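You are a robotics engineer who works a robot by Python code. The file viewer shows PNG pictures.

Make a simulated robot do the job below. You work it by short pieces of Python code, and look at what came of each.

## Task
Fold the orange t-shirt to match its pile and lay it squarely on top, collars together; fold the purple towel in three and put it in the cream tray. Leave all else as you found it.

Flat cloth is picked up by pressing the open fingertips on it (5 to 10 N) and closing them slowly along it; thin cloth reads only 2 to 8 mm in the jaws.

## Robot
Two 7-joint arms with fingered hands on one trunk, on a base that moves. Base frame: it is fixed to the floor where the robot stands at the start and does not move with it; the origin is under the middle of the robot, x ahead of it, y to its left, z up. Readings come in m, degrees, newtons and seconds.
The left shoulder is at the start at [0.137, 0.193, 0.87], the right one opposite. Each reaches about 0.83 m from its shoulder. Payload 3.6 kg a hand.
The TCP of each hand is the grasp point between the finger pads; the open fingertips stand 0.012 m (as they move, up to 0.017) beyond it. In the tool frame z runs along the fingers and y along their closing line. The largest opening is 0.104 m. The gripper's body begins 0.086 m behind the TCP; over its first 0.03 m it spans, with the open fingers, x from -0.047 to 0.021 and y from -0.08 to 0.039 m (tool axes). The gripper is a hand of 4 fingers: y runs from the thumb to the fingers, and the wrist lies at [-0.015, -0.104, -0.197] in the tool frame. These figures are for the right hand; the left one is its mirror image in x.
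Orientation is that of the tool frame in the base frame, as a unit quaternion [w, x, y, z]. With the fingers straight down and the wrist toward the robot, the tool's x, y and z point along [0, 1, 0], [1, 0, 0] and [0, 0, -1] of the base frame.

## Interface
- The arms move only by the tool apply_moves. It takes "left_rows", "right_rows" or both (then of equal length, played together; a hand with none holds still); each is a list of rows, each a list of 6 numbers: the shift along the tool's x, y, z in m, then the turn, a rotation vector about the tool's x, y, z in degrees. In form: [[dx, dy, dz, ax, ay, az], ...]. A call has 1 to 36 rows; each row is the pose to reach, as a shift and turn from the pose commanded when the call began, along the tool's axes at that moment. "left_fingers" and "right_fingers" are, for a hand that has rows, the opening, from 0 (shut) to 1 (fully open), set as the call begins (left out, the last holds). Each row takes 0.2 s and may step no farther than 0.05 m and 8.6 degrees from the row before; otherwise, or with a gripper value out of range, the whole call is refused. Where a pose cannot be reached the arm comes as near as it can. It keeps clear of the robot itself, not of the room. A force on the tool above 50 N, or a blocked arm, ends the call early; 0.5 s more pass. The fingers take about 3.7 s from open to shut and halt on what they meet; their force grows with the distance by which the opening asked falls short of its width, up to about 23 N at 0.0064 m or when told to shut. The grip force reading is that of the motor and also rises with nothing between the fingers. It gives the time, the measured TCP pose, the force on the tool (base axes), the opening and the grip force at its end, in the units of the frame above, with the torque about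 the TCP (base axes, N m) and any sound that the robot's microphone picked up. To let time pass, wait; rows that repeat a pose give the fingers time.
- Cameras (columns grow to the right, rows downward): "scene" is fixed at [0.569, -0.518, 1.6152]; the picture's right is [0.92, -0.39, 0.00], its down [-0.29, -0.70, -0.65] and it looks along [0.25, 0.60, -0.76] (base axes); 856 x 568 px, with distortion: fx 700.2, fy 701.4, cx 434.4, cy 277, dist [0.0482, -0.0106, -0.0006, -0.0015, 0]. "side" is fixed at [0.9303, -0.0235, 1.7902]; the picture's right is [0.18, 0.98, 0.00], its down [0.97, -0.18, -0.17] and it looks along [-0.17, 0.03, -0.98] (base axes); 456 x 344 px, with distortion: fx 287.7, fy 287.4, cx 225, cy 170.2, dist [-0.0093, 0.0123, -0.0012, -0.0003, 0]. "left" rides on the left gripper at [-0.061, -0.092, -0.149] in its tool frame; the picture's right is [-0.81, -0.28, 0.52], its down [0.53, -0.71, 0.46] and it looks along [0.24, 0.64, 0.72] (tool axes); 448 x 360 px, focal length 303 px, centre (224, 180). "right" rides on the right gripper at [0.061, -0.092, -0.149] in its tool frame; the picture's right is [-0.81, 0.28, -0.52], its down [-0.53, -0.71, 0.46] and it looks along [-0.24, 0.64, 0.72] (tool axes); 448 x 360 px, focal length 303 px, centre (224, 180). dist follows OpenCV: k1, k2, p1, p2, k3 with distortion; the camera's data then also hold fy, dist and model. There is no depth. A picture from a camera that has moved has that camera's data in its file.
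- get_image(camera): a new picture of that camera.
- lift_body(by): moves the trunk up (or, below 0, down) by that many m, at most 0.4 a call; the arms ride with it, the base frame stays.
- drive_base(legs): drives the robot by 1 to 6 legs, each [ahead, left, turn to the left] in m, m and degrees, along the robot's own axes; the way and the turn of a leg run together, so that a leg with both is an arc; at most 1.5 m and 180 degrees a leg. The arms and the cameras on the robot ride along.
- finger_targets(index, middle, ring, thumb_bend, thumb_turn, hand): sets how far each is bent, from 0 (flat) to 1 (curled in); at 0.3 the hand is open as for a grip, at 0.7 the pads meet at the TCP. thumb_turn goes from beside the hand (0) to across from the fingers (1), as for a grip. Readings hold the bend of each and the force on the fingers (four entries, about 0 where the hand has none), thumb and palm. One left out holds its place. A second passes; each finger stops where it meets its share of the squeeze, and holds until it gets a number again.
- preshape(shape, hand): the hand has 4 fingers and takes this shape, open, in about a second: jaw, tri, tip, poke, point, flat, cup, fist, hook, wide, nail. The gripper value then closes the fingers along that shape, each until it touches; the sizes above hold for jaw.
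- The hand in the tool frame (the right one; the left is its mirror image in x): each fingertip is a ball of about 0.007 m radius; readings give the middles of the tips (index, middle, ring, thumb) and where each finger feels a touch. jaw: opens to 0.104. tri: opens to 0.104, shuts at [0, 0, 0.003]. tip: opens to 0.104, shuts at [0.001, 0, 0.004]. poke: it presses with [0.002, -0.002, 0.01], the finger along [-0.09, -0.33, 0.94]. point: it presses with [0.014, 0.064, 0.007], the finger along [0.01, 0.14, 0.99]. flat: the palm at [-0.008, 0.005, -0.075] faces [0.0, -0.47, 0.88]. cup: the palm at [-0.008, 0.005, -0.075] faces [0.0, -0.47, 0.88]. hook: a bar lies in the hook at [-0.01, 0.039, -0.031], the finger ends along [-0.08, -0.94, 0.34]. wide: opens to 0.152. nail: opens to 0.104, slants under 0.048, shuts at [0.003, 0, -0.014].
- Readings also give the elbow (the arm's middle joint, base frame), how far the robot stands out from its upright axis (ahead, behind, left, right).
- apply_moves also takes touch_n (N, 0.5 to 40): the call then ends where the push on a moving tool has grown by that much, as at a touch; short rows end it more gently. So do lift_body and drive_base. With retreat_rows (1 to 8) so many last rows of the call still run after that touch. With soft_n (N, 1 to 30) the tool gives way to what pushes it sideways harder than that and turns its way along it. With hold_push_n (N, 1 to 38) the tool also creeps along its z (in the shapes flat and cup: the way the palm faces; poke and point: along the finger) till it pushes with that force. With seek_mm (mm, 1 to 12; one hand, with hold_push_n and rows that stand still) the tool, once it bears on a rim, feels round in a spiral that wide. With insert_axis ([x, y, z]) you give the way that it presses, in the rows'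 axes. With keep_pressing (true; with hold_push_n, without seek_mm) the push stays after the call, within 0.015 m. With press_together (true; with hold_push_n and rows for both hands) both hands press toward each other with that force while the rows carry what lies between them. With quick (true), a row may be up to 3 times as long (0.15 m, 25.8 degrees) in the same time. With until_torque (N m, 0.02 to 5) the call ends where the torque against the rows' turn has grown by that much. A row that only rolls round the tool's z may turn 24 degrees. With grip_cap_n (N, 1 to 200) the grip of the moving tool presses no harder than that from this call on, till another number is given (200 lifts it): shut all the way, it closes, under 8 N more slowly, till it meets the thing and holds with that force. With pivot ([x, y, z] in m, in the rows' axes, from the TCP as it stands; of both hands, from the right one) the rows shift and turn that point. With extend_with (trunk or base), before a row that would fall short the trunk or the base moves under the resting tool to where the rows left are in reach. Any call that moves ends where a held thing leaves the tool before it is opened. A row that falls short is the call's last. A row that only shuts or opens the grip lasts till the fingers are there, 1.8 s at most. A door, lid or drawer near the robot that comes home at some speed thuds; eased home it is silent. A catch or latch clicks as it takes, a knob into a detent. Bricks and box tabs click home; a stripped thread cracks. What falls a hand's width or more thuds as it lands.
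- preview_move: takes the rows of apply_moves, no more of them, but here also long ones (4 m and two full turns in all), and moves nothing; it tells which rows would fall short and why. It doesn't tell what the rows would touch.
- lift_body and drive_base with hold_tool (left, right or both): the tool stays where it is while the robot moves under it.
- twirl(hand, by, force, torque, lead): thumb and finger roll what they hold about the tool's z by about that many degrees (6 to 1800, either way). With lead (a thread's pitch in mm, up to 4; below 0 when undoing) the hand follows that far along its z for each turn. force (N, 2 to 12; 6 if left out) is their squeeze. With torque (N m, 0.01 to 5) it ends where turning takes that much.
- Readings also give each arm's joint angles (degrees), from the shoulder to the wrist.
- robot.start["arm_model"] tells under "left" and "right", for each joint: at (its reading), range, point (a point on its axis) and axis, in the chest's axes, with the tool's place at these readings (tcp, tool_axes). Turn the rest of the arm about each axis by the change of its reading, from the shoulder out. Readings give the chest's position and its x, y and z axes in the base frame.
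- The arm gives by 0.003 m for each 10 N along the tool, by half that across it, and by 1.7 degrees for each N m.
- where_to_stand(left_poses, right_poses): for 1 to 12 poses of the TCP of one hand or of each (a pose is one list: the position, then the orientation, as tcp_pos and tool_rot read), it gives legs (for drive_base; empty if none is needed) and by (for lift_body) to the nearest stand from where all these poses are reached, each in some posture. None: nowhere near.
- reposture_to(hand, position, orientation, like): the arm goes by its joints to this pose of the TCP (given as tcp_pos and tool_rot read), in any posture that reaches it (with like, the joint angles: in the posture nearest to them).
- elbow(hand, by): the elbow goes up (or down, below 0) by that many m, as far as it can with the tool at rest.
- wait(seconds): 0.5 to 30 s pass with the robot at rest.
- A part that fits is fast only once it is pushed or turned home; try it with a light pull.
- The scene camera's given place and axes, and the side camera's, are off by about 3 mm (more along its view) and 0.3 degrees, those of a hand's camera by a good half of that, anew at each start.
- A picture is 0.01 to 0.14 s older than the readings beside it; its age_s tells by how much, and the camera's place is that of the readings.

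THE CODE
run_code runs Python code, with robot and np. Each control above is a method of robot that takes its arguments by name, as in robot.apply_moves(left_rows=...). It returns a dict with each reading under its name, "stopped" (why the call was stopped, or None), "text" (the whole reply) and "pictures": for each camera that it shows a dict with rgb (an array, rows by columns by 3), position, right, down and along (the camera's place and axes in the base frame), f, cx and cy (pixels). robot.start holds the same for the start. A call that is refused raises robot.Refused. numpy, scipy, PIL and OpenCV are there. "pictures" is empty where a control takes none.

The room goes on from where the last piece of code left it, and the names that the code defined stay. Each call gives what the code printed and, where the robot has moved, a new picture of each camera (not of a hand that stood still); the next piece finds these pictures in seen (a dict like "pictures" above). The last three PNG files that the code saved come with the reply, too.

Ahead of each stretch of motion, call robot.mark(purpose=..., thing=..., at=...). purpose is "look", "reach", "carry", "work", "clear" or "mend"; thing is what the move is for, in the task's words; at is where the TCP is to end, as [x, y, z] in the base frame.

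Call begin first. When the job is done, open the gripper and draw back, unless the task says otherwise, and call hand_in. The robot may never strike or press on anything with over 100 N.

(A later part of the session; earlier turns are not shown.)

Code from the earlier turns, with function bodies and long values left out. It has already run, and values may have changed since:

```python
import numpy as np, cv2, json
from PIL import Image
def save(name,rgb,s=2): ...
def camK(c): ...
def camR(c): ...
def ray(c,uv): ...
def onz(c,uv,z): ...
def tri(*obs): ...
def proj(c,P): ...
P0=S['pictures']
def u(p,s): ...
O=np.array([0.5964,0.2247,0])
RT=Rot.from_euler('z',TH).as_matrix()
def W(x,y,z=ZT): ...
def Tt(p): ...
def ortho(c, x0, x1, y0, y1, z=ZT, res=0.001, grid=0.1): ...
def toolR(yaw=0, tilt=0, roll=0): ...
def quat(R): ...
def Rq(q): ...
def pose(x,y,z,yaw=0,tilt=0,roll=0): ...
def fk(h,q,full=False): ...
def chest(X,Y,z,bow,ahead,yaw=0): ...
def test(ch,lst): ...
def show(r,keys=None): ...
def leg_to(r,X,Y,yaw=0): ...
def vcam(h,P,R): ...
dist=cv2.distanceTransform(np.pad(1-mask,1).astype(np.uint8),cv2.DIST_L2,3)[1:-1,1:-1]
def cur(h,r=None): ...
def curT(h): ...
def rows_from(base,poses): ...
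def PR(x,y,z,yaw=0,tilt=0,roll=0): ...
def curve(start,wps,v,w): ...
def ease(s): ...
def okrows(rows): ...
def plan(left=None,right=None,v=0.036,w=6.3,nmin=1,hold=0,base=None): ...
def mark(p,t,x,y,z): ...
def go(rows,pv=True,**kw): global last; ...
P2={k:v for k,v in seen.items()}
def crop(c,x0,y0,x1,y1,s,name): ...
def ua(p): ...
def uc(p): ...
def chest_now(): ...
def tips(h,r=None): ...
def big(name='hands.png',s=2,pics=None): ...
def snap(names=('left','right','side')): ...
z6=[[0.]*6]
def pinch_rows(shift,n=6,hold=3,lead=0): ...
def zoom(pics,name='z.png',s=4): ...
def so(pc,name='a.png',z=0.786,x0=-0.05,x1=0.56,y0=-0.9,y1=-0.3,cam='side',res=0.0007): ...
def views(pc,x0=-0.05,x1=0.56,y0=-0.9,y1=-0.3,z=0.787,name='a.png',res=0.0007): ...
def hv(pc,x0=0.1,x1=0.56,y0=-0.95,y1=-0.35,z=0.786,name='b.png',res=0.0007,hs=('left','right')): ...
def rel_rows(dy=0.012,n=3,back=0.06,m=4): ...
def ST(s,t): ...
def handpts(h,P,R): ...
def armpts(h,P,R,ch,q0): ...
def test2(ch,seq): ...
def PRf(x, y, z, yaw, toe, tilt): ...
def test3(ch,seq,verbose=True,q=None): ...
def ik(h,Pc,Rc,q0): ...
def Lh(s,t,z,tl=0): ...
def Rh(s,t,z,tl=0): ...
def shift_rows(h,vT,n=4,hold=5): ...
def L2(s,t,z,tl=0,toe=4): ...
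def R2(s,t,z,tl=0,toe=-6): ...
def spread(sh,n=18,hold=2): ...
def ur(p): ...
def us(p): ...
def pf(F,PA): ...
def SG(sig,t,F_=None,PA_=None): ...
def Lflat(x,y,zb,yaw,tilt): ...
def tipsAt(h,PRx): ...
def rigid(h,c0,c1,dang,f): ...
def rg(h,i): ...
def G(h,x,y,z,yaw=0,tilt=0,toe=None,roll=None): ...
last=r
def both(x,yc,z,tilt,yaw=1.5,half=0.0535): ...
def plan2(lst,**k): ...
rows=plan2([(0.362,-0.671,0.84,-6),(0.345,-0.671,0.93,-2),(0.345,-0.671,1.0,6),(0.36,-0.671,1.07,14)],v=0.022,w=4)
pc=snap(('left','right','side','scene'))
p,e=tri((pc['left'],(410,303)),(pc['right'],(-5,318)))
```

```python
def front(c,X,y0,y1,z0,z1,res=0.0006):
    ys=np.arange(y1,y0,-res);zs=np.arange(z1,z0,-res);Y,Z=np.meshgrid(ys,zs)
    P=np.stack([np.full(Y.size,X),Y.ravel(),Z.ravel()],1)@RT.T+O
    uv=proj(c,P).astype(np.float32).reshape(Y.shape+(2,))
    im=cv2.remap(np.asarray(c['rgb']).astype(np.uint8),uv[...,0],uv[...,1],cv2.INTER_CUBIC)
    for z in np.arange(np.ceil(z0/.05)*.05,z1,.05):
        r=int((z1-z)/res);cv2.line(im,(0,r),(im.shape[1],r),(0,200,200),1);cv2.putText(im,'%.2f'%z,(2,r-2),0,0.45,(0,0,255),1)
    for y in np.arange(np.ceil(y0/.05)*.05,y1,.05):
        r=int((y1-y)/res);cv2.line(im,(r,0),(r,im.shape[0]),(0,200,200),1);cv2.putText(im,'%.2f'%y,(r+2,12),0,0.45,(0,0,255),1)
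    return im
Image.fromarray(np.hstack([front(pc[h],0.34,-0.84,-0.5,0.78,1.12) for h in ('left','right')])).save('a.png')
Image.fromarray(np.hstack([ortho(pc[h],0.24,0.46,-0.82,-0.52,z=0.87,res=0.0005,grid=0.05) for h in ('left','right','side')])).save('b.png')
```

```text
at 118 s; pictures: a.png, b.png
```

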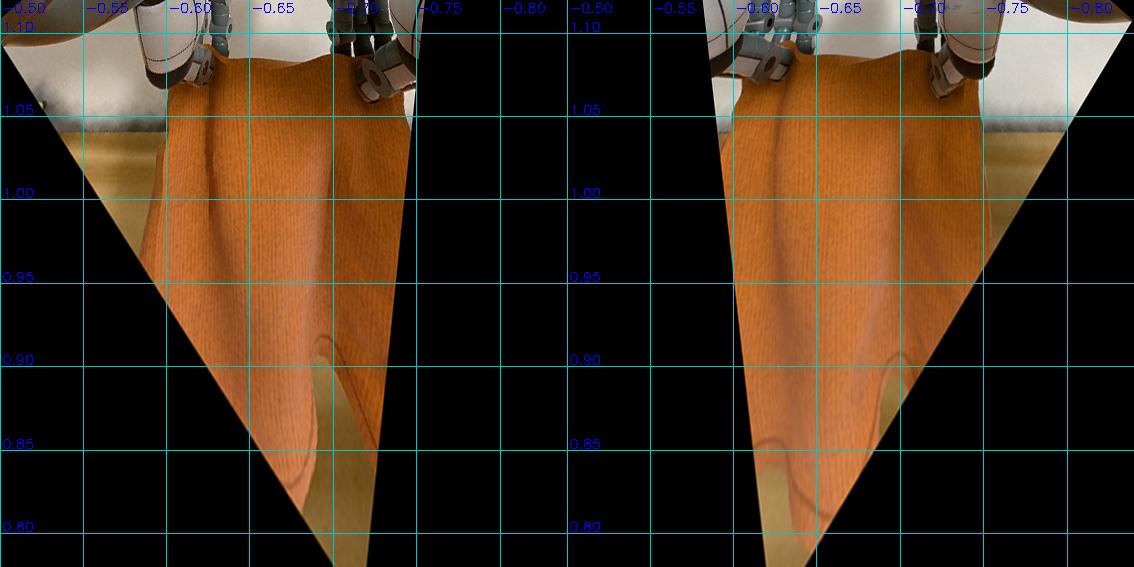

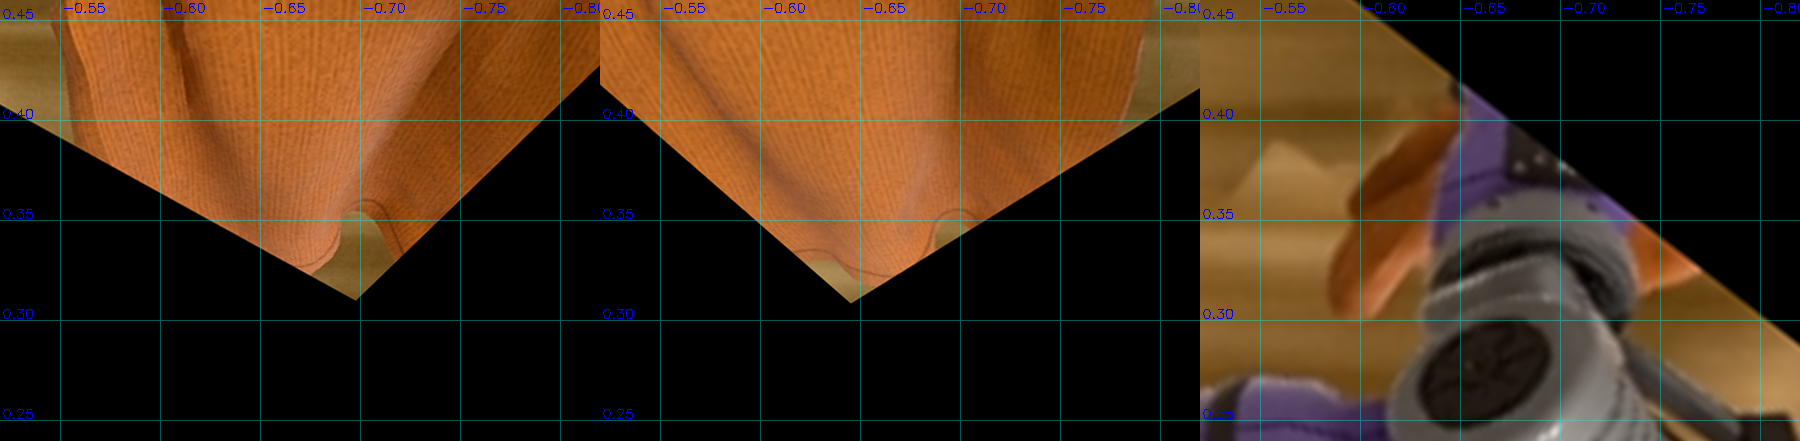

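```python
r=robot.drive_base(legs=[leg_to(last,-0.206,-0.955)]);last=r;show(r)
def pl(x): return -0.976+(x-0.24)*0.035
rows=plan2([(0.44,pl(0.44),1.066,26,2,0.0545),(0.49,pl(0.49),1.045,34,2,0.055)],v=0.018,w=4)
r=go(rows)
pc=snap(('left','right','side','scene'));big(pics=pc)
Image.fromarray(np.hstack([front(pc[h],0.48,-1.14,-0.8,0.76,1.10) for h in ('left','right')])).save('a.png')
```

```text
stopped: None t 123.1
left T [ 0.3585 -0.911   1.0658] y [ 0.95 -0.15  0.26] z [ 0.24 -0.13 -0.96] F [-0.   0.4 -0.5] w 0.0015 gf 23.0 ff [0.0, 0.0, 0.1, 0.1, 0.1, 0.0] q [74.6, 26.7, -47.9, 112.0, 26.6, -84.5, 49.3]
right T [ 0.3587 -1.0181  1.0661] y [0.95 0.18 0.26] z [ 0.24  0.14 -0.96] F [-0.  -0.1 -0.4] w 0.0 gf 23.3 ff [0.0, 0.0, 0.0, 0.1, 0.0, 0.0] q [93.6, 42.9, -71.9, 113.5, 39.2, -67.8, 62.2]
base [-0.2084 -0.9464] -0.3726854156536774 chest [-0.1753 -0.9443  1.2493] bow 20.6 out [0.61, 0.26, 0.39, 0.45] [-0.469, 0.067]
stopped: None t 125.3
left T [ 0.4885 -0.9128  1.0454] y [ 0.81 -0.14  0.57] z [ 0.56 -0.12 -0.82] F [ 0.5  0.2 -0.5] w 0.0015 gf 23.3 ff [0.0, 0.0, 0.1, 0.0, 0.0, 0.0] q [72.8, 20.5, -50.1, 87.5, 4.8, -51.7, 47.8]
right T [ 0.4921 -1.0222  1.0447] y [0.8  0.2  0.57] z [ 0.55  0.16 -0.82] F [-0.1  0.  -0.3] w 0.0 gf 23.2 ff [0.0, 0.1, 0.0, 0.0, 0.0, 0.1] q [86.1, 33.5, -70.7, 87.4, 13.7, -40.5, 61.3]
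base [-0.2084 -0.9466] -0.3726854156536774 chest [-0.1752 -0.9449  1.2493] bow 20.6 out [0.72, 0.26, 0.36, 0.42] [-0.469, 0.067]
at 126 s; pictures: scene, right, left, side, hands.png, a.png
```

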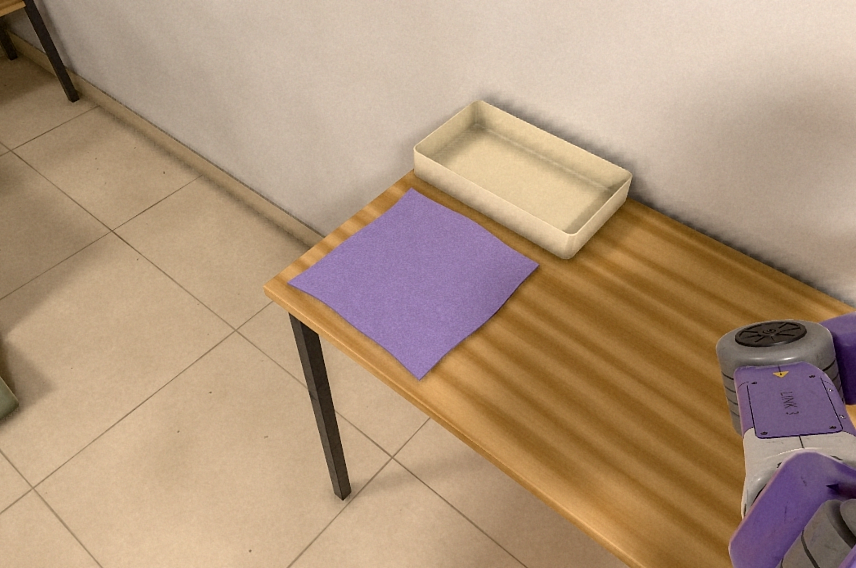

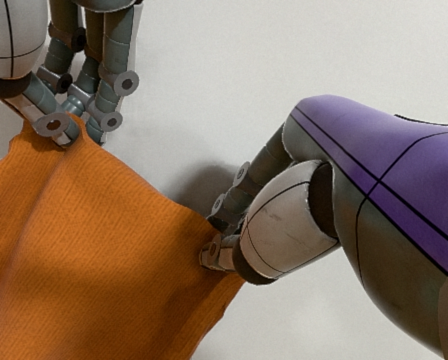

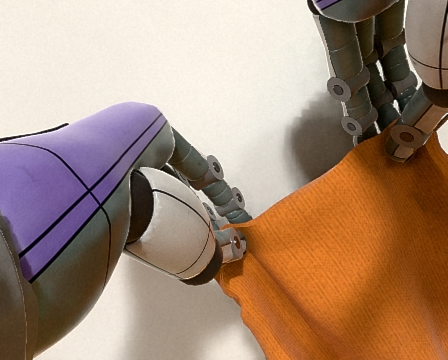

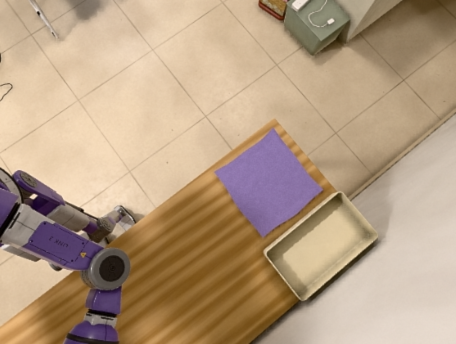

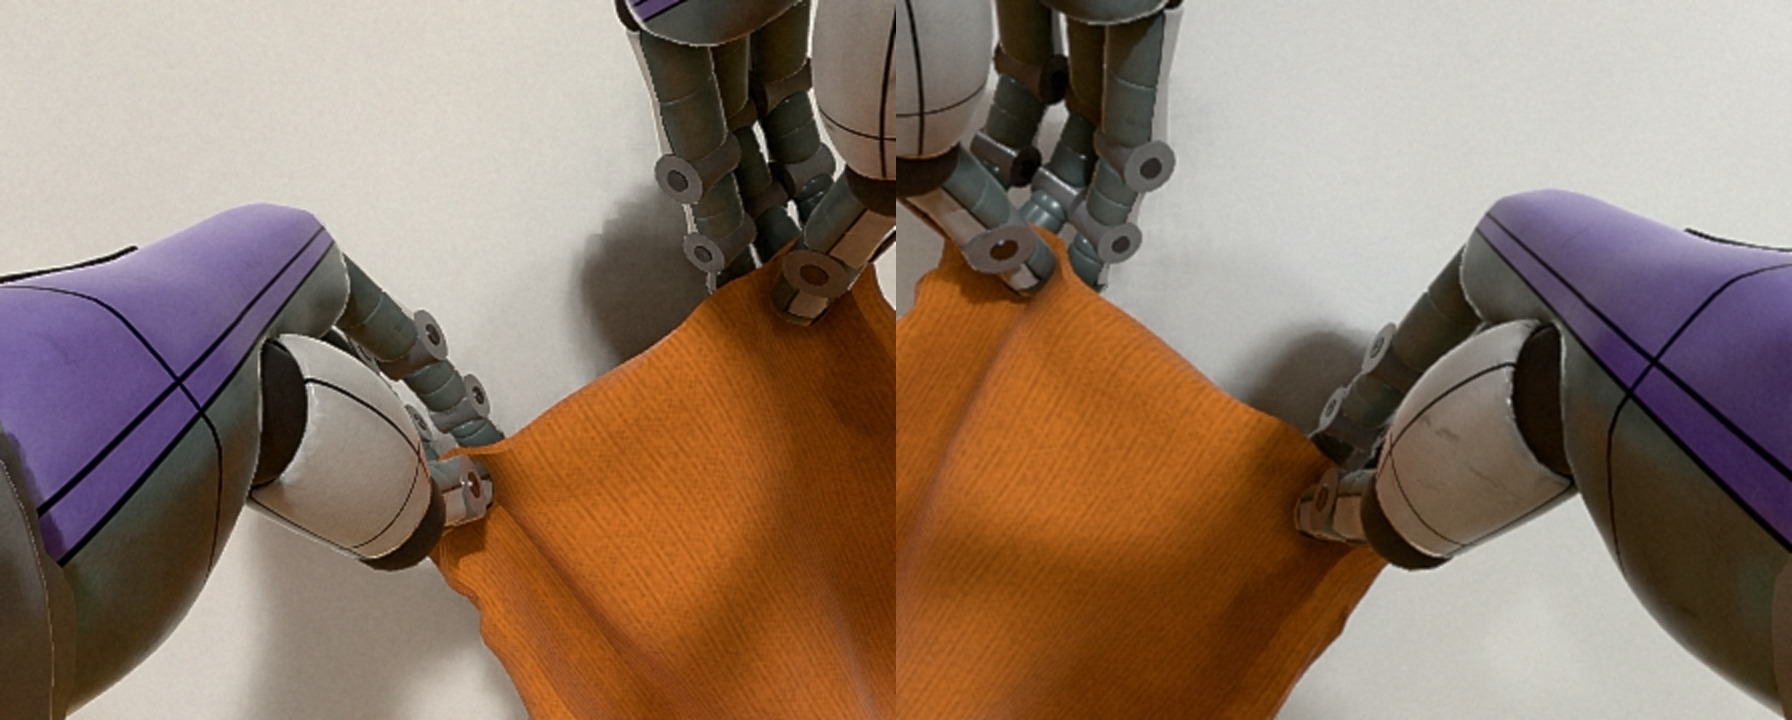

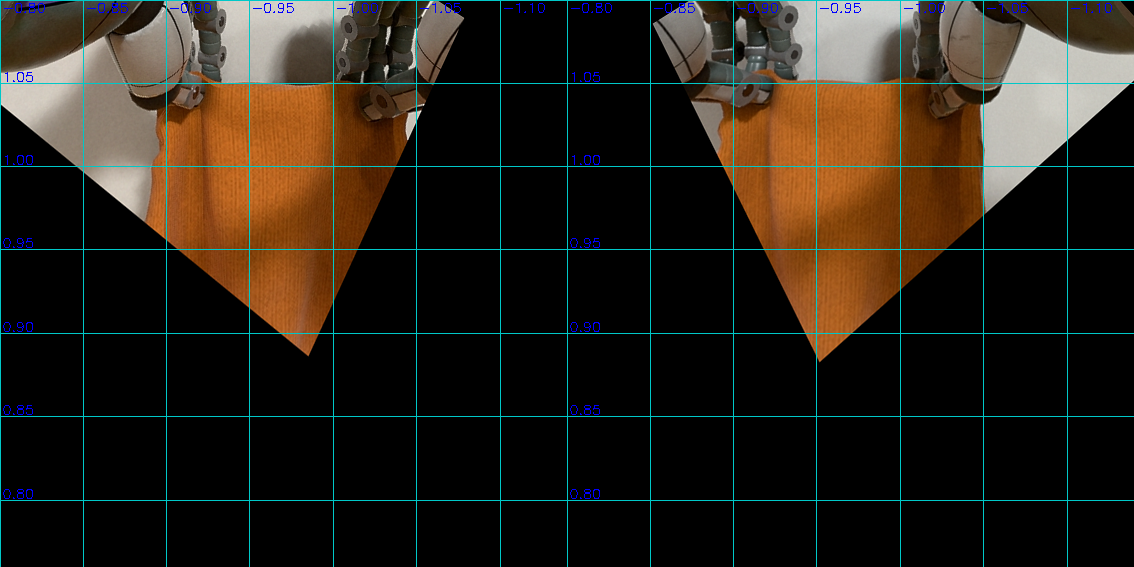

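```python
rows=plan2([(x,pl(x),z,tl,2,0.055) for x,z,tl in [(0.492,1.01,35),(0.475,0.995,36),(0.435,0.992,38),(0.39,0.978,41),(0.34,0.948,45),(0.298,0.91,49)]],v=0.016,w=3)
r=go(rows)
pc=snap();big(pics=pc)
```

```text
stopped: None t 132.3
left T [ 0.2954 -0.919   0.9095] y [ 0.63 -0.15  0.76] z [ 0.75 -0.11 -0.65] F [ 0.6  0.3 -0.3] w 0.0015 gf 22.7 ff [0.1, 0.0, 0.1, 0.0, 0.0, 0.1] q [30.5, 26.7, -52.6, 111.3, -56.2, -46.7, 77.1]
right T [ 0.2994 -1.0298  0.9109] y [0.62 0.2  0.76] z [ 0.74  0.17 -0.65] F [0. 0. 0.] w 0.0 gf 23.1 ff [0.0, 0.0, 0.0, 0.0, 0.1, 0.0] q [40.1, 43.6, -62.3, 113.4, -54.6, -45.0, 93.3]
base [-0.2084 -0.9466] -0.3726854156536774 chest [-0.1751 -0.945   1.249 ] bow 20.7 out [0.53, 0.26, 0.38, 0.46] [-0.469, 0.067]
at 133 s; pictures: scene, right, left, side, hands.png
```

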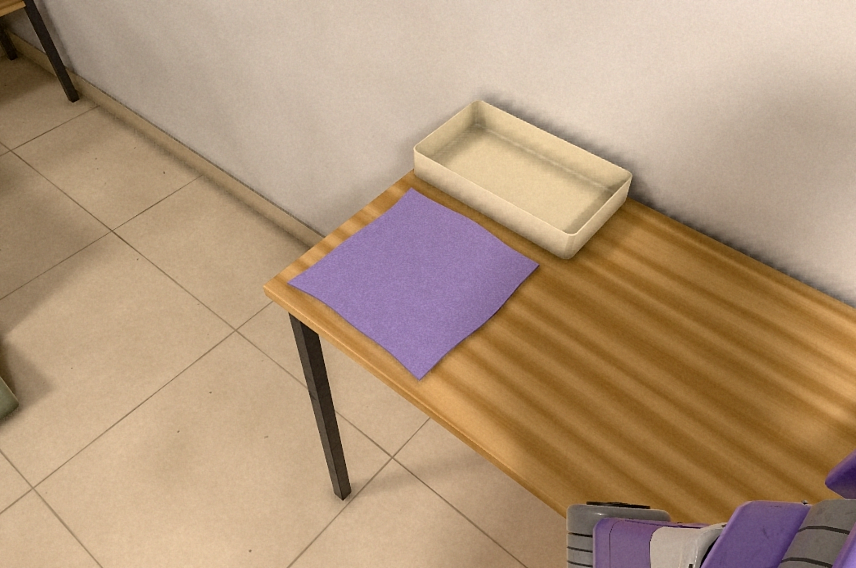

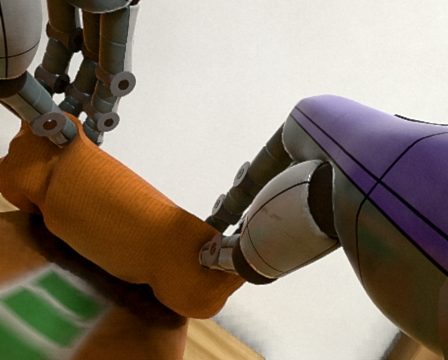

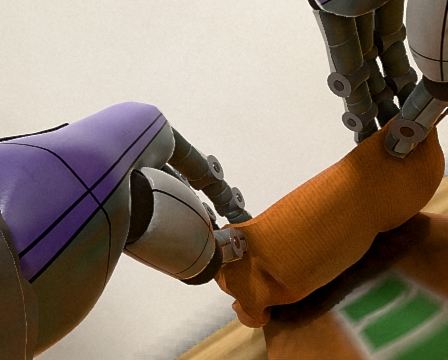

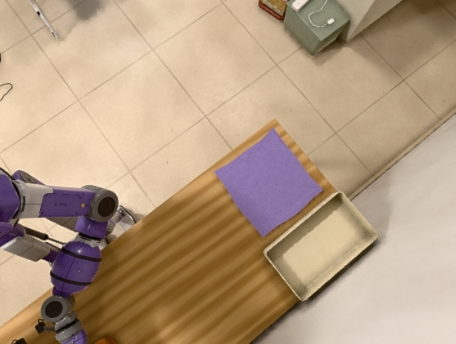

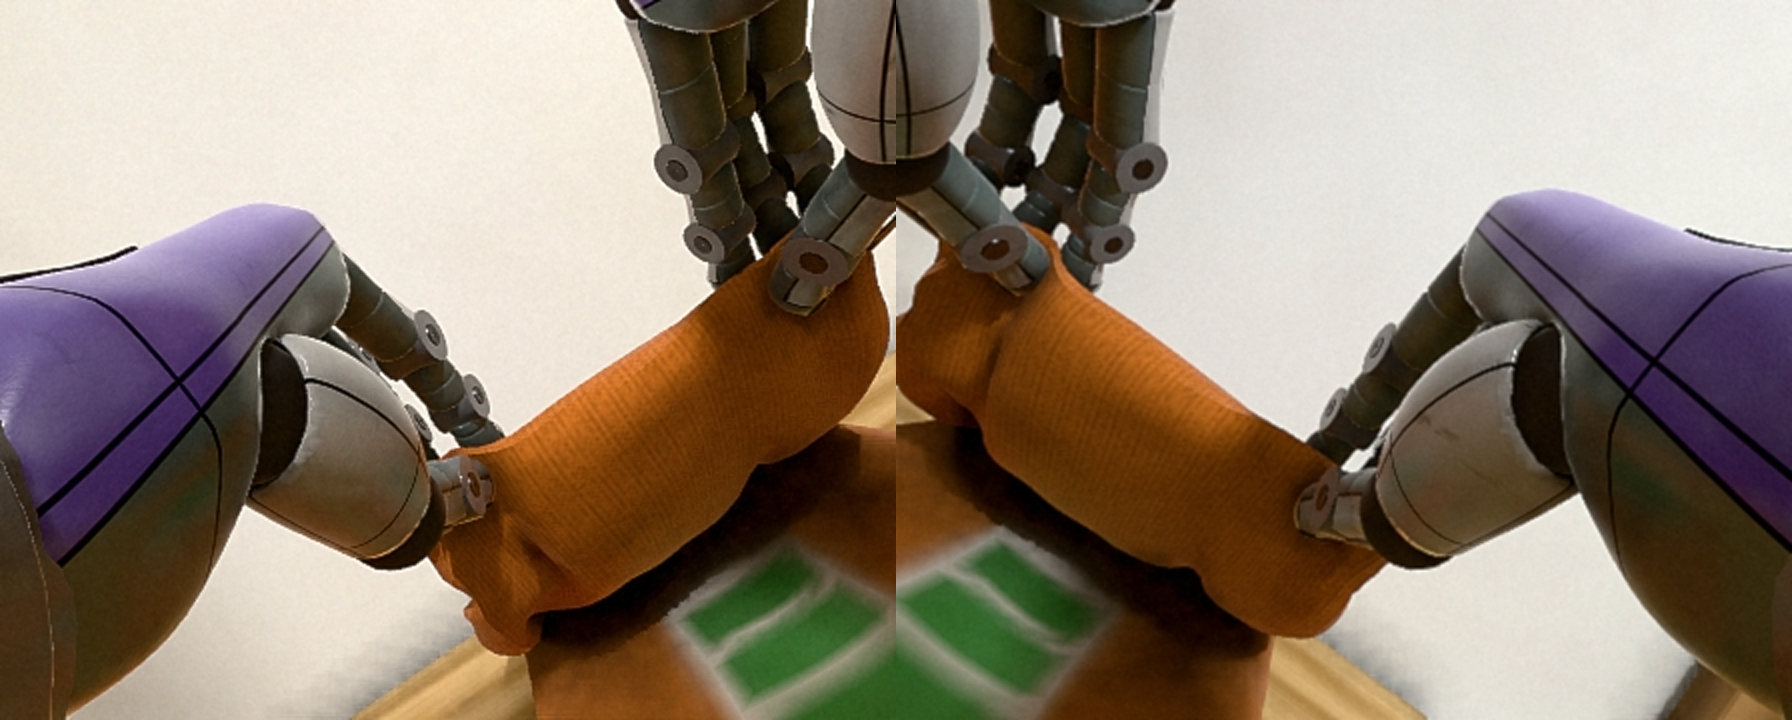

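```python
Image.fromarray(np.hstack([ortho(pc[h],0.2,0.46,-1.12,-0.82,z=0.82,res=0.0005,grid=0.05) for h in ('left','right')]+[ortho(P2['right'],0.2,0.46,-1.12,-0.82,z=0.82,res=0.0005,grid=0.05)])).save('a.png')
rows=plan2([(x,pl(x),z,tl,2,0.055) for x,z,tl in [(0.265,0.872,53),(0.246,0.846,56)]],v=0.014,w=3)
r=go(rows)
pc=snap();big(pics=pc)
Image.fromarray(np.hstack([front(pc[h],0.238,-1.1,-0.85,0.77,0.90,res=0.0003) for h in ('left','right')])).save('b.png')
```

```text
stopped: None t 134.1
left T [ 0.245  -0.921   0.8458] y [ 0.54 -0.15  0.83] z [ 0.82 -0.11 -0.56] F [0.7 0.3 0.7] w 0.0012 gf 23.3 ff [0.1, 0.0, 0.1, 0.0, 0.0, 0.1] q [22.1, 25.6, -56.6, 99.8, -88.9, -47.6, 103.7]
right T [ 0.2487 -1.0309  0.8456] y [0.52 0.19 0.83] z [ 0.82  0.17 -0.55] F [ 0.2 -0.2  0.3] w 0.0 gf 22.9 ff [0.0, 0.0, 0.0, 0.0, 0.0, 0.0] q [30.5, 40.2, -66.4, 101.9, -86.3, -50.9, 115.7]
base [-0.2084 -0.9466] -0.3726854156536774 chest [-0.1755 -0.945   1.2497] bow 20.6 out [0.48, 0.26, 0.38, 0.45] [-0.469, 0.067]
at 134 s; pictures: scene, right, left, side, a.png, hands.png, b.png
```

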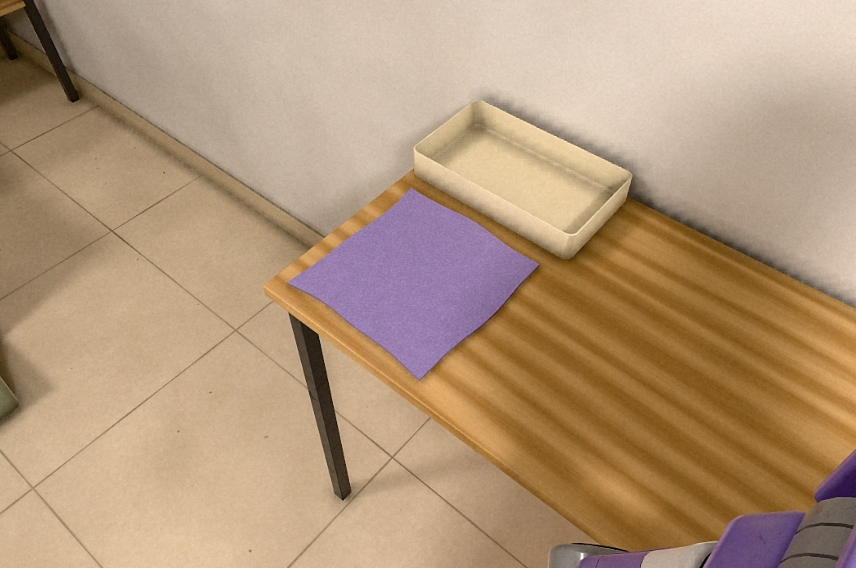

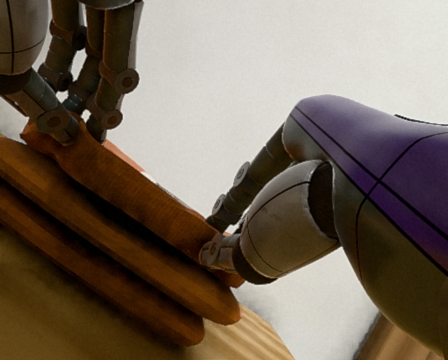

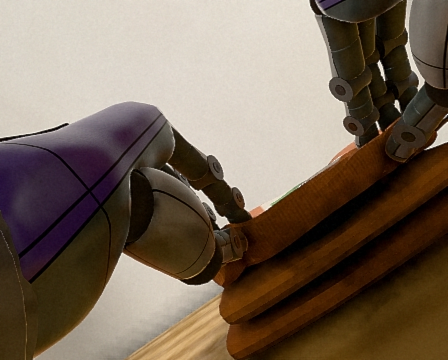

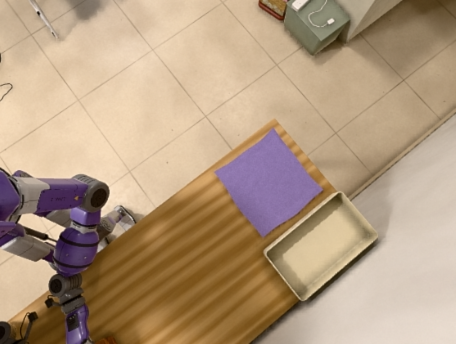

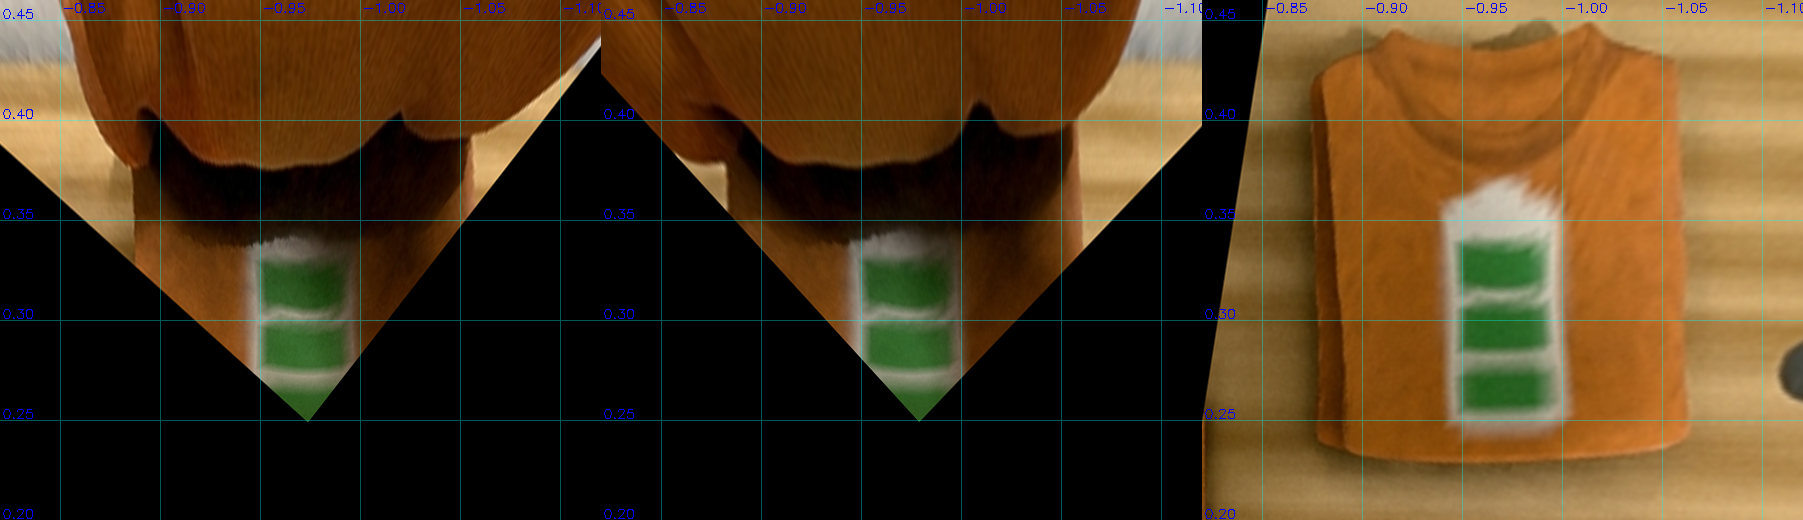

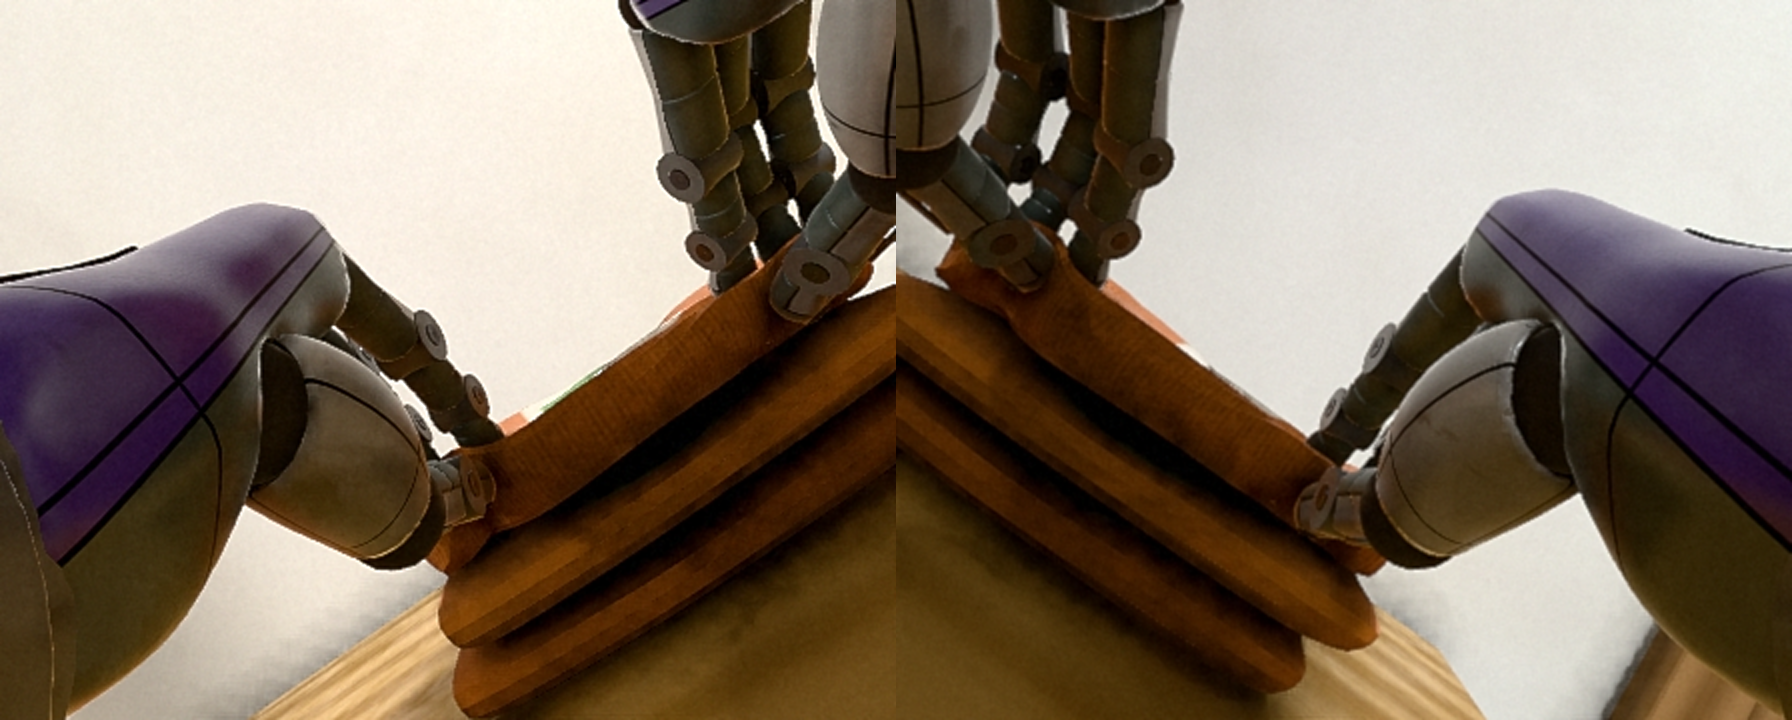

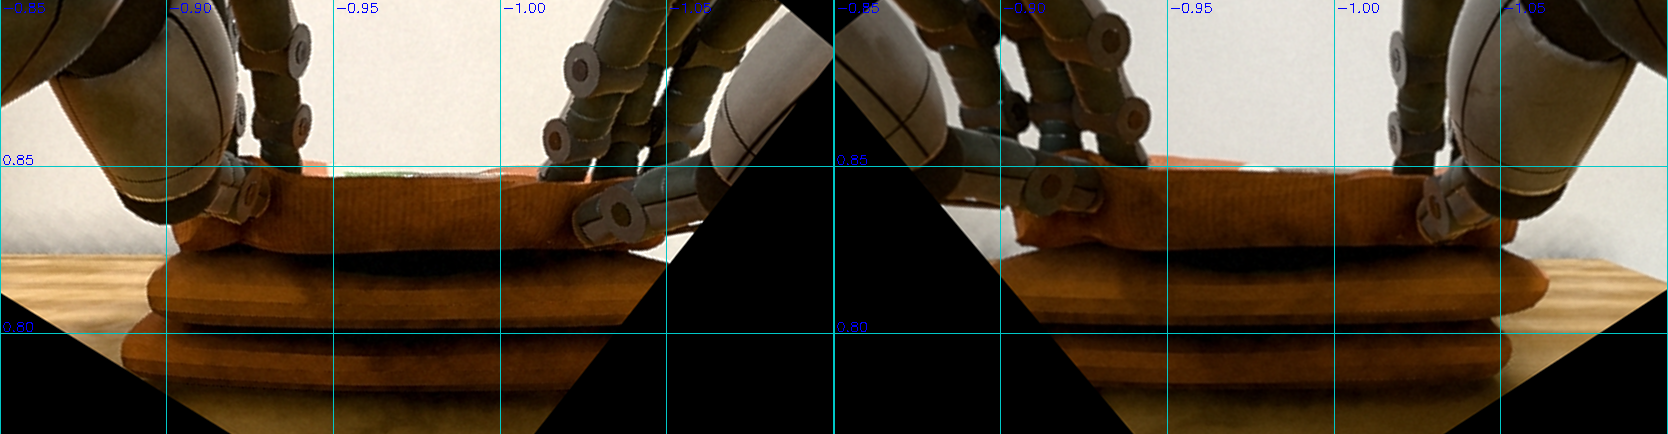

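```python
rows=plan2([(0.241,pl(0.241),0.842,56,2,0.0555)],v=0.003)
r=go(rows,pv=False)
mark('clear','orange t-shirt',0.17,-1.05,0.97)
rr=[[0,0.011*(i+1)/3,0,0,0,0] for i in range(3)]+[[0,0.011,-0.004,0,0,0]]+[[0,0.011-0.005*ease((i+1)/4),-0.004-0.046*ease((i+1)/4),0,0,0] for i in range(4)]
r=go(dict(left_rows=rr,right_rows=rr),left_fingers=0.3,right_fingers=0.3)
res=[]
box=np.array([W(x,y,z) for x in (0.22,0.34,0.46) for y in (-0.875,-0.97,-1.07) for z in (0.80,0.85)])
for X in np.arange(0.1,0.3,0.03):
 for Y in np.arange(-0.95,-0.70,0.03):
  for z in (0.92,0.96,1.0,1.05):
   for yaw in range(-30,31,10):
    for tilt in (-30,-15,0,15):
        c=vcam('left',W(X,Y,z),toolR(yaw,tilt));uv=proj(c,box);uv[:,0]=447-uv[:,0]
        if (uv<0).any() or (uv[:,0]>447).any() or (uv[:,1]>359).any(): continue
        m=dist[uv[:,1].astype(int),uv[:,0].astype(int)].min()
        if m>3: res.append((round(X,2),round(Y,2),z,yaw,tilt,round(float(m)),round(cv2.contourArea(cv2.convexHull(uv[1::2].astype(np.float32))))))
res.sort(key=lambda a:-a[-1])
for Y in sorted(set(a[1] for a in res)): print([tuple(float(b) for b in a) for a in res if abs(a[1]-Y)<1e-3][:4])
pc=snap();big(pics=pc)
```

```text
stopped: None t 137.4
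left T [ 0.2392 -0.9206  0.8427] y [ 0.53 -0.15  0.83] z [ 0.83 -0.11 -0.55] F [1.4 0.2 1.1] w 0.0012 gf 23.1 ff [0.0, 0.0, 0.1, 0.0, 0.1, 0.0] q [21.5, 25.4, -57.1, 99.3, -90.7, -48.8, 104.9]
right T [ 0.2424 -1.0318  0.8419] y [0.53 0.19 0.83] z [ 0.81  0.17 -0.56] F [ 0.6 -0.2  0.8] w 0.0 gf 22.9 ff [0.0, 0.1, 0.0, 0.0, 0.2, 0.0] q [29.7, 40.4, -66.6, 102.1, -86.8, -51.3, 116.3]
base [-0.2084 -0.9466] -0.3726854156536774 chest [-0.1755 -0.945   1.2497] bow 20.6 out [0.47, 0.26, 0.38, 0.45] [-0.469, 0.067]
stopped: None t 139.6
left T [ 0.2008 -0.9157  0.8747] y [ 0.53 -0.15  0.83] z [ 0.83 -0.11 -0.55] F [0.3 0.4 0.1] w 0.0307 gf 0.1 ff [0.1, 0.1, 0.1, 0.0, 0.1, 0.1] q [15.5, 29.1, -56.5, 110.9, -88.7, -50.3, 97.4]
right T [ 0.205  -1.0389  0.8747] y [0.53 0.19 0.83] z [ 0.81  0.17 -0.56] F [-0.  -0.4  0.1] w 0.0332 gf 0.1 ff [0.0, 0.0, 0.0, 0.0, 0.1, 0.1] q [24.6, 46.0, -65.5, 113.9, -84.7, -53.7, 109.9]
base [-0.2084 -0.9466] -0.3726854156536774 chest [-0.1755 -0.9451  1.2497] bow 20.6 out [0.44, 0.26, 0.4, 0.47] [-0.469, 0.067]
[(0.25, -0.95, 1.05, 30.0, -15.0, 4.0, 32871.0), (0.22, -0.95, 1.05, 30.0, -30.0, 4.0, 32083.0), (0.22, -0.95, 1.05, 30.0, -15.0, 19.0, 30861.0), (0.16, -0.95, 0.96, 20.0, 0.0, 5.0, 29950.0)]
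[(0.28, -0.92, 1.05, 30.0, -30.0, 15.0, 35480.0), (0.25, -0.92, 1.05, 30.0, -30.0, 23.0, 35057.0), (0.28, -0.92, 1.05, 20.0, -30.0, 13.0, 34370.0), (0.25, -0.92, 1.05, 20.0, -30.0, 11.0, 33519.0)]
[(0.19, -0.89, 1.05, 0.0, -15.0, 13.0, 25681.0), (0.16, -0.89, 1.05, 0.0, -15.0, 8.0, 23266.0), (0.13, -0.89, 0.96, 0.0, 0.0, 7.0, 22911.0), (0.13, -0.89, 1.0, 0.0, 0.0, 12.0, 20890.0)]
[(0.16, -0.86, 0.96, -10.0, 0.0, 5.0, 24559.0), (0.19, -0.86, 1.05, -10.0, -15.0, 13.0, 24399.0), (0.16, -0.86, 1.0, -10.0, 0.0, 6.0, 22264.0), (0.16, -0.86, 1.05, -10.0, -15.0, 7.0, 21968.0)]
[(0.13, -0.83, 1.0, -10.0, 0.0, 11.0, 19582.0), (0.13, -0.83, 1.05, -10.0, 0.0, 11.0, 17549.0), (0.1, -0.83, 1.0, -10.0, 0.0, 16.0, 16840.0), (0.1, -0.83, 1.05, -10.0, 0.0, 25.0, 15288.0)]
[(0.16, -0.8, 0.96, -20.0, 0.0, 10.0, 21628.0), (0.16, -0.8, 1.0, -20.0, 0.0, 11.0, 19807.0), (0.13, -0.8, 0.96, -20.0, 0.0, 8.0, 18306.0), (0.16, -0.8, 1.05, -20.0, 0.0, 11.0, 17732.0)]
[(0.22, -0.77, 1.05, -30.0, -15.0, 5.0, 22841.0), (0.19, -0.77, 1.05, -30.0, 0.0, 5.0, 17480.0), (0.13, -0.77, 1.0, -20.0, 0.0, 14.0, 17011.0), (0.13, -0.77, 1.05, -20.0, 0.0, 18.0, 15430.0)]
[(0.19, -0.74, 1.0, -30.0, 0.0, 8.0, 19012.0), (0.19, -0.74, 1.05, -30.0, 0.0, 8.0, 17082.0), (0.16, -0.74, 1.0, -30.0, 0.0, 13.0, 16363.0), (0.13, -0.74, 1.05, -20.0, 0.0, 5.0, 15458.0)]
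[(0.16, -0.71, 1.0, -30.0, 0.0, 8.0, 15979.0), (0.16, -0.71, 1.05, -30.0, 0.0, 20.0, 14570.0), (0.13, -0.71, 1.0, -30.0, 0.0, 9.0, 13872.0), (0.1, -0.71, 1.05, -20.0, 0.0, 11.0, 13536.0)]
at 140 s; pictures: scene, right, left, side, hands.png
```

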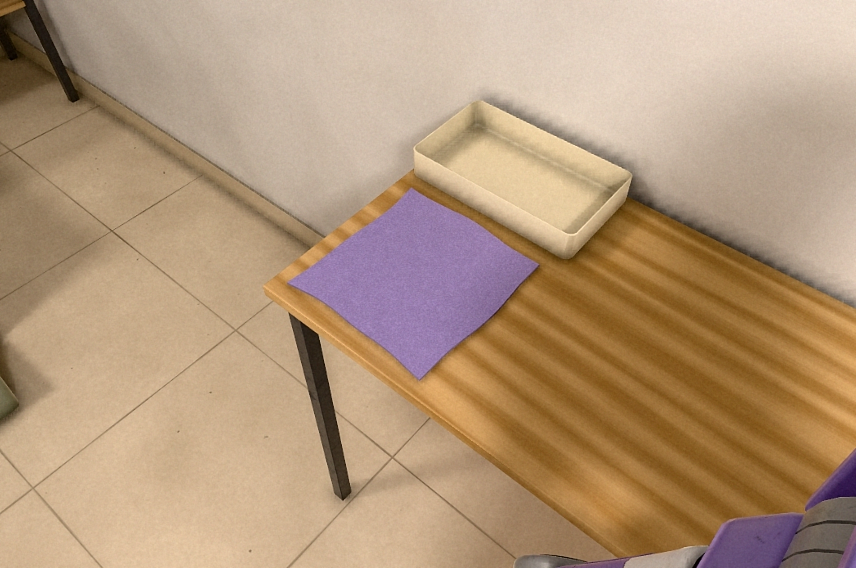

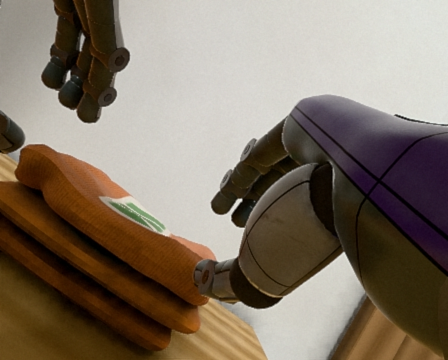

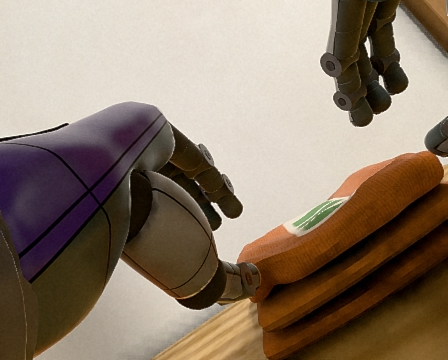

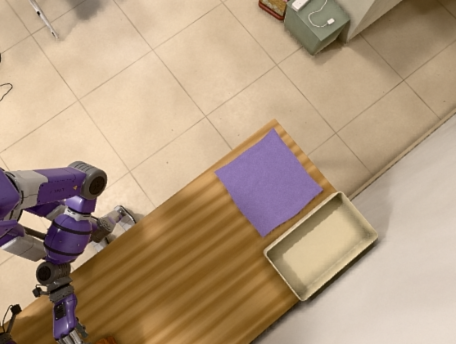

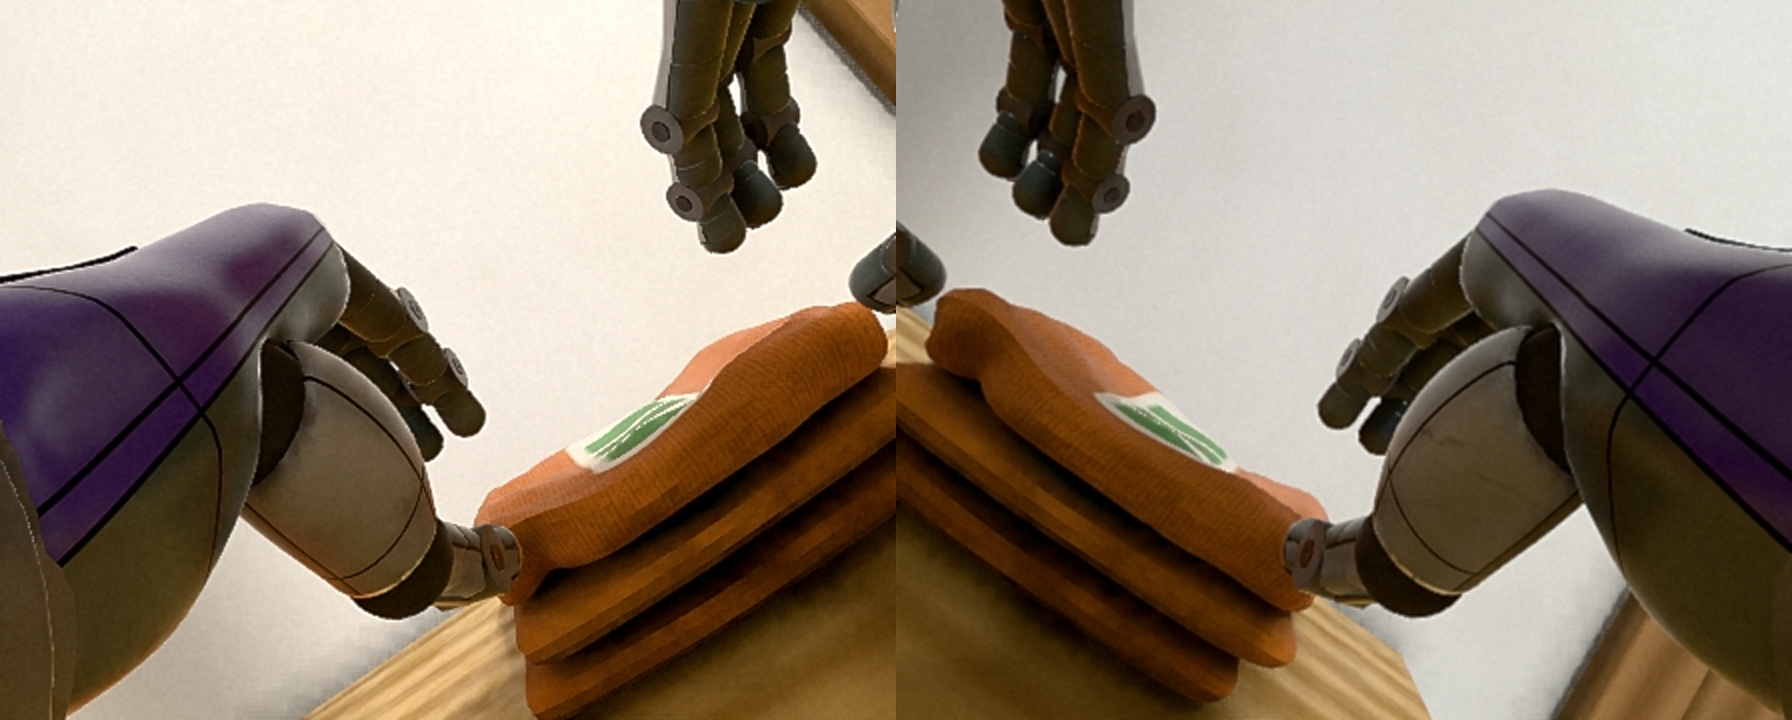

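```python
rows=plan(left=[PR(0.2,-0.885,0.95,-10,25),PR(0.2,-0.86,1.02,-10,-14)],right=[PR(0.2,-1.065,0.95,10,25),PR(0.2,-1.085,1.02,12,-14)],v=0.034,w=6.3)
r=go(rows)
pc=snap();P4=pc;big(pics=pc)
Image.fromarray(np.hstack([ortho(pc[h],0.19,0.5,-1.11,-0.83,z=0.84,res=0.0005,grid=0.05) for h in ('left','right')]+[ortho(P2['right'],0.19,0.5,-1.11,-0.83,z=0.82,res=0.0005,grid=0.05)])).save('a.png')
```

```text
PREVIEW: right hand would fall short: row 6, 7, 8 (row 6: joint 4 at its end (1 is at the shoulder); short by 0.005 m and 2.0 degrees; another posture of the arm reaches the last pose; with extend_with the robot looks for a place from which the rows are in reach)
left fingertips at the last pose, as now bent (base frame): [[1.191, -0.446, 1.011], [1.186, -0.43, 1.011], [1.183, -0.414, 1.015], [1.147, -0.454, 1.023]]
right fingertips at the last pose, as now bent (base frame): [[1.286, -0.627, 1.011], [1.297, -0.64, 1.011], [1.308, -0.653, 1.015], [1.255, -0.66, 1.024]]
Traceback (most recent call last):
  File "code55", line 3, in <module>
    r=go(rows)
  File "code10", line 6, in go
    if 'would fall short' in t: print('PREVIEW:',t);raise RuntimeError('preview')
                                                    ^^^^^^^^^^^^^^^^^^^^^^^^^^^^^
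RuntimeError: preview
at 140 s; pictures: scene, side
```

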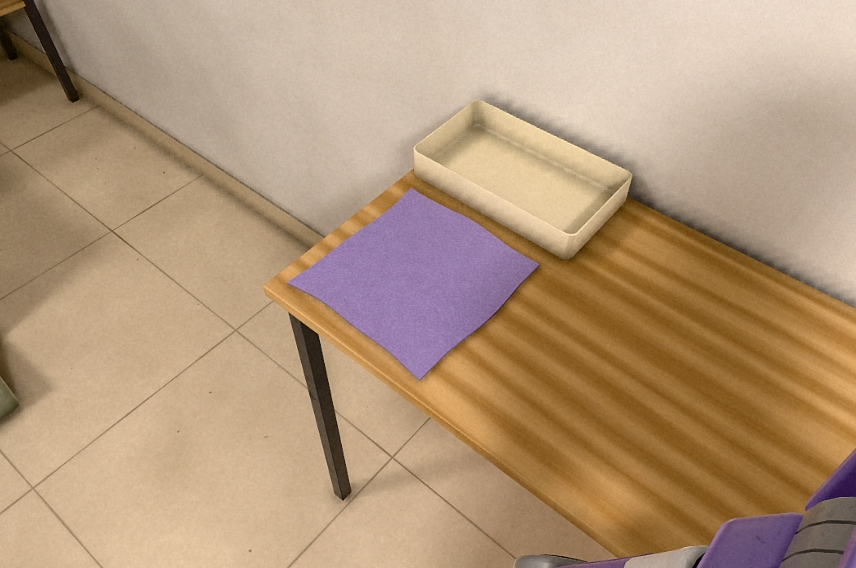

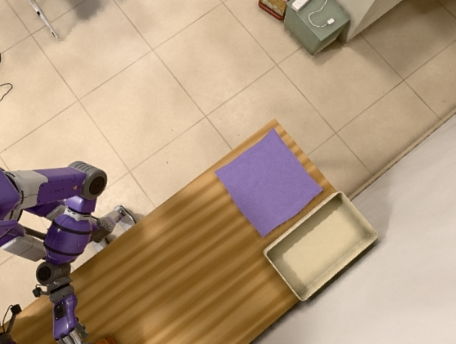

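```python
rows=plan(left=[PR(0.23,-0.885,0.93,-10,22),PR(0.225,-0.86,1.02,-10,-20)],right=[PR(0.235,-1.065,0.93,10,22),PR(0.225,-1.085,1.02,12,-20)],v=0.034,w=6.3)
r=go(rows)
pc=snap();P4=pc;big(pics=pc)
Image.fromarray(np.hstack([ortho(pc[h],0.19,0.5,-1.11,-0.83,z=0.84,res=0.0005,grid=0.05) for h in ('left','right')]+[ortho(P2['right'],0.19,0.5,-1.11,-0.83,z=0.82,res=0.0005,grid=0.05)])).save('a.png')
```

```text
stopped: None t 142.7
left T [ 0.224  -0.8603  1.0201] y [ 0.93 -0.16 -0.34] z [-0.34  0.06 -0.94] F [ 0.2  0.8 -0.3] w 0.0307 gf 0.0 ff [0.0, 0.0, 0.1, 0.1, 0.0, 0.0] q [73.2, 28.4, -44.5, 117.2, 51.9, -115.0, 51.1]
right T [ 0.2244 -1.0847  1.0199] y [ 0.92  0.19 -0.34] z [-0.33 -0.07 -0.94] F [ 0.2 -0.5 -0.1] w 0.0332 gf 0.0 ff [0.0, 0.0, 0.1, 0.0, 0.0, 0.0] q [80.0, 43.3, -52.8, 118.9, 62.7, -102.3, 49.1]
base [-0.2084 -0.9466] -0.3726854156536774 chest [-0.1755 -0.9451  1.2497] bow 20.6 out [0.5, 0.26, 0.4, 0.46] [-0.469, 0.067]
at 143 s; pictures: scene, right, left, side, hands.png, a.png
```

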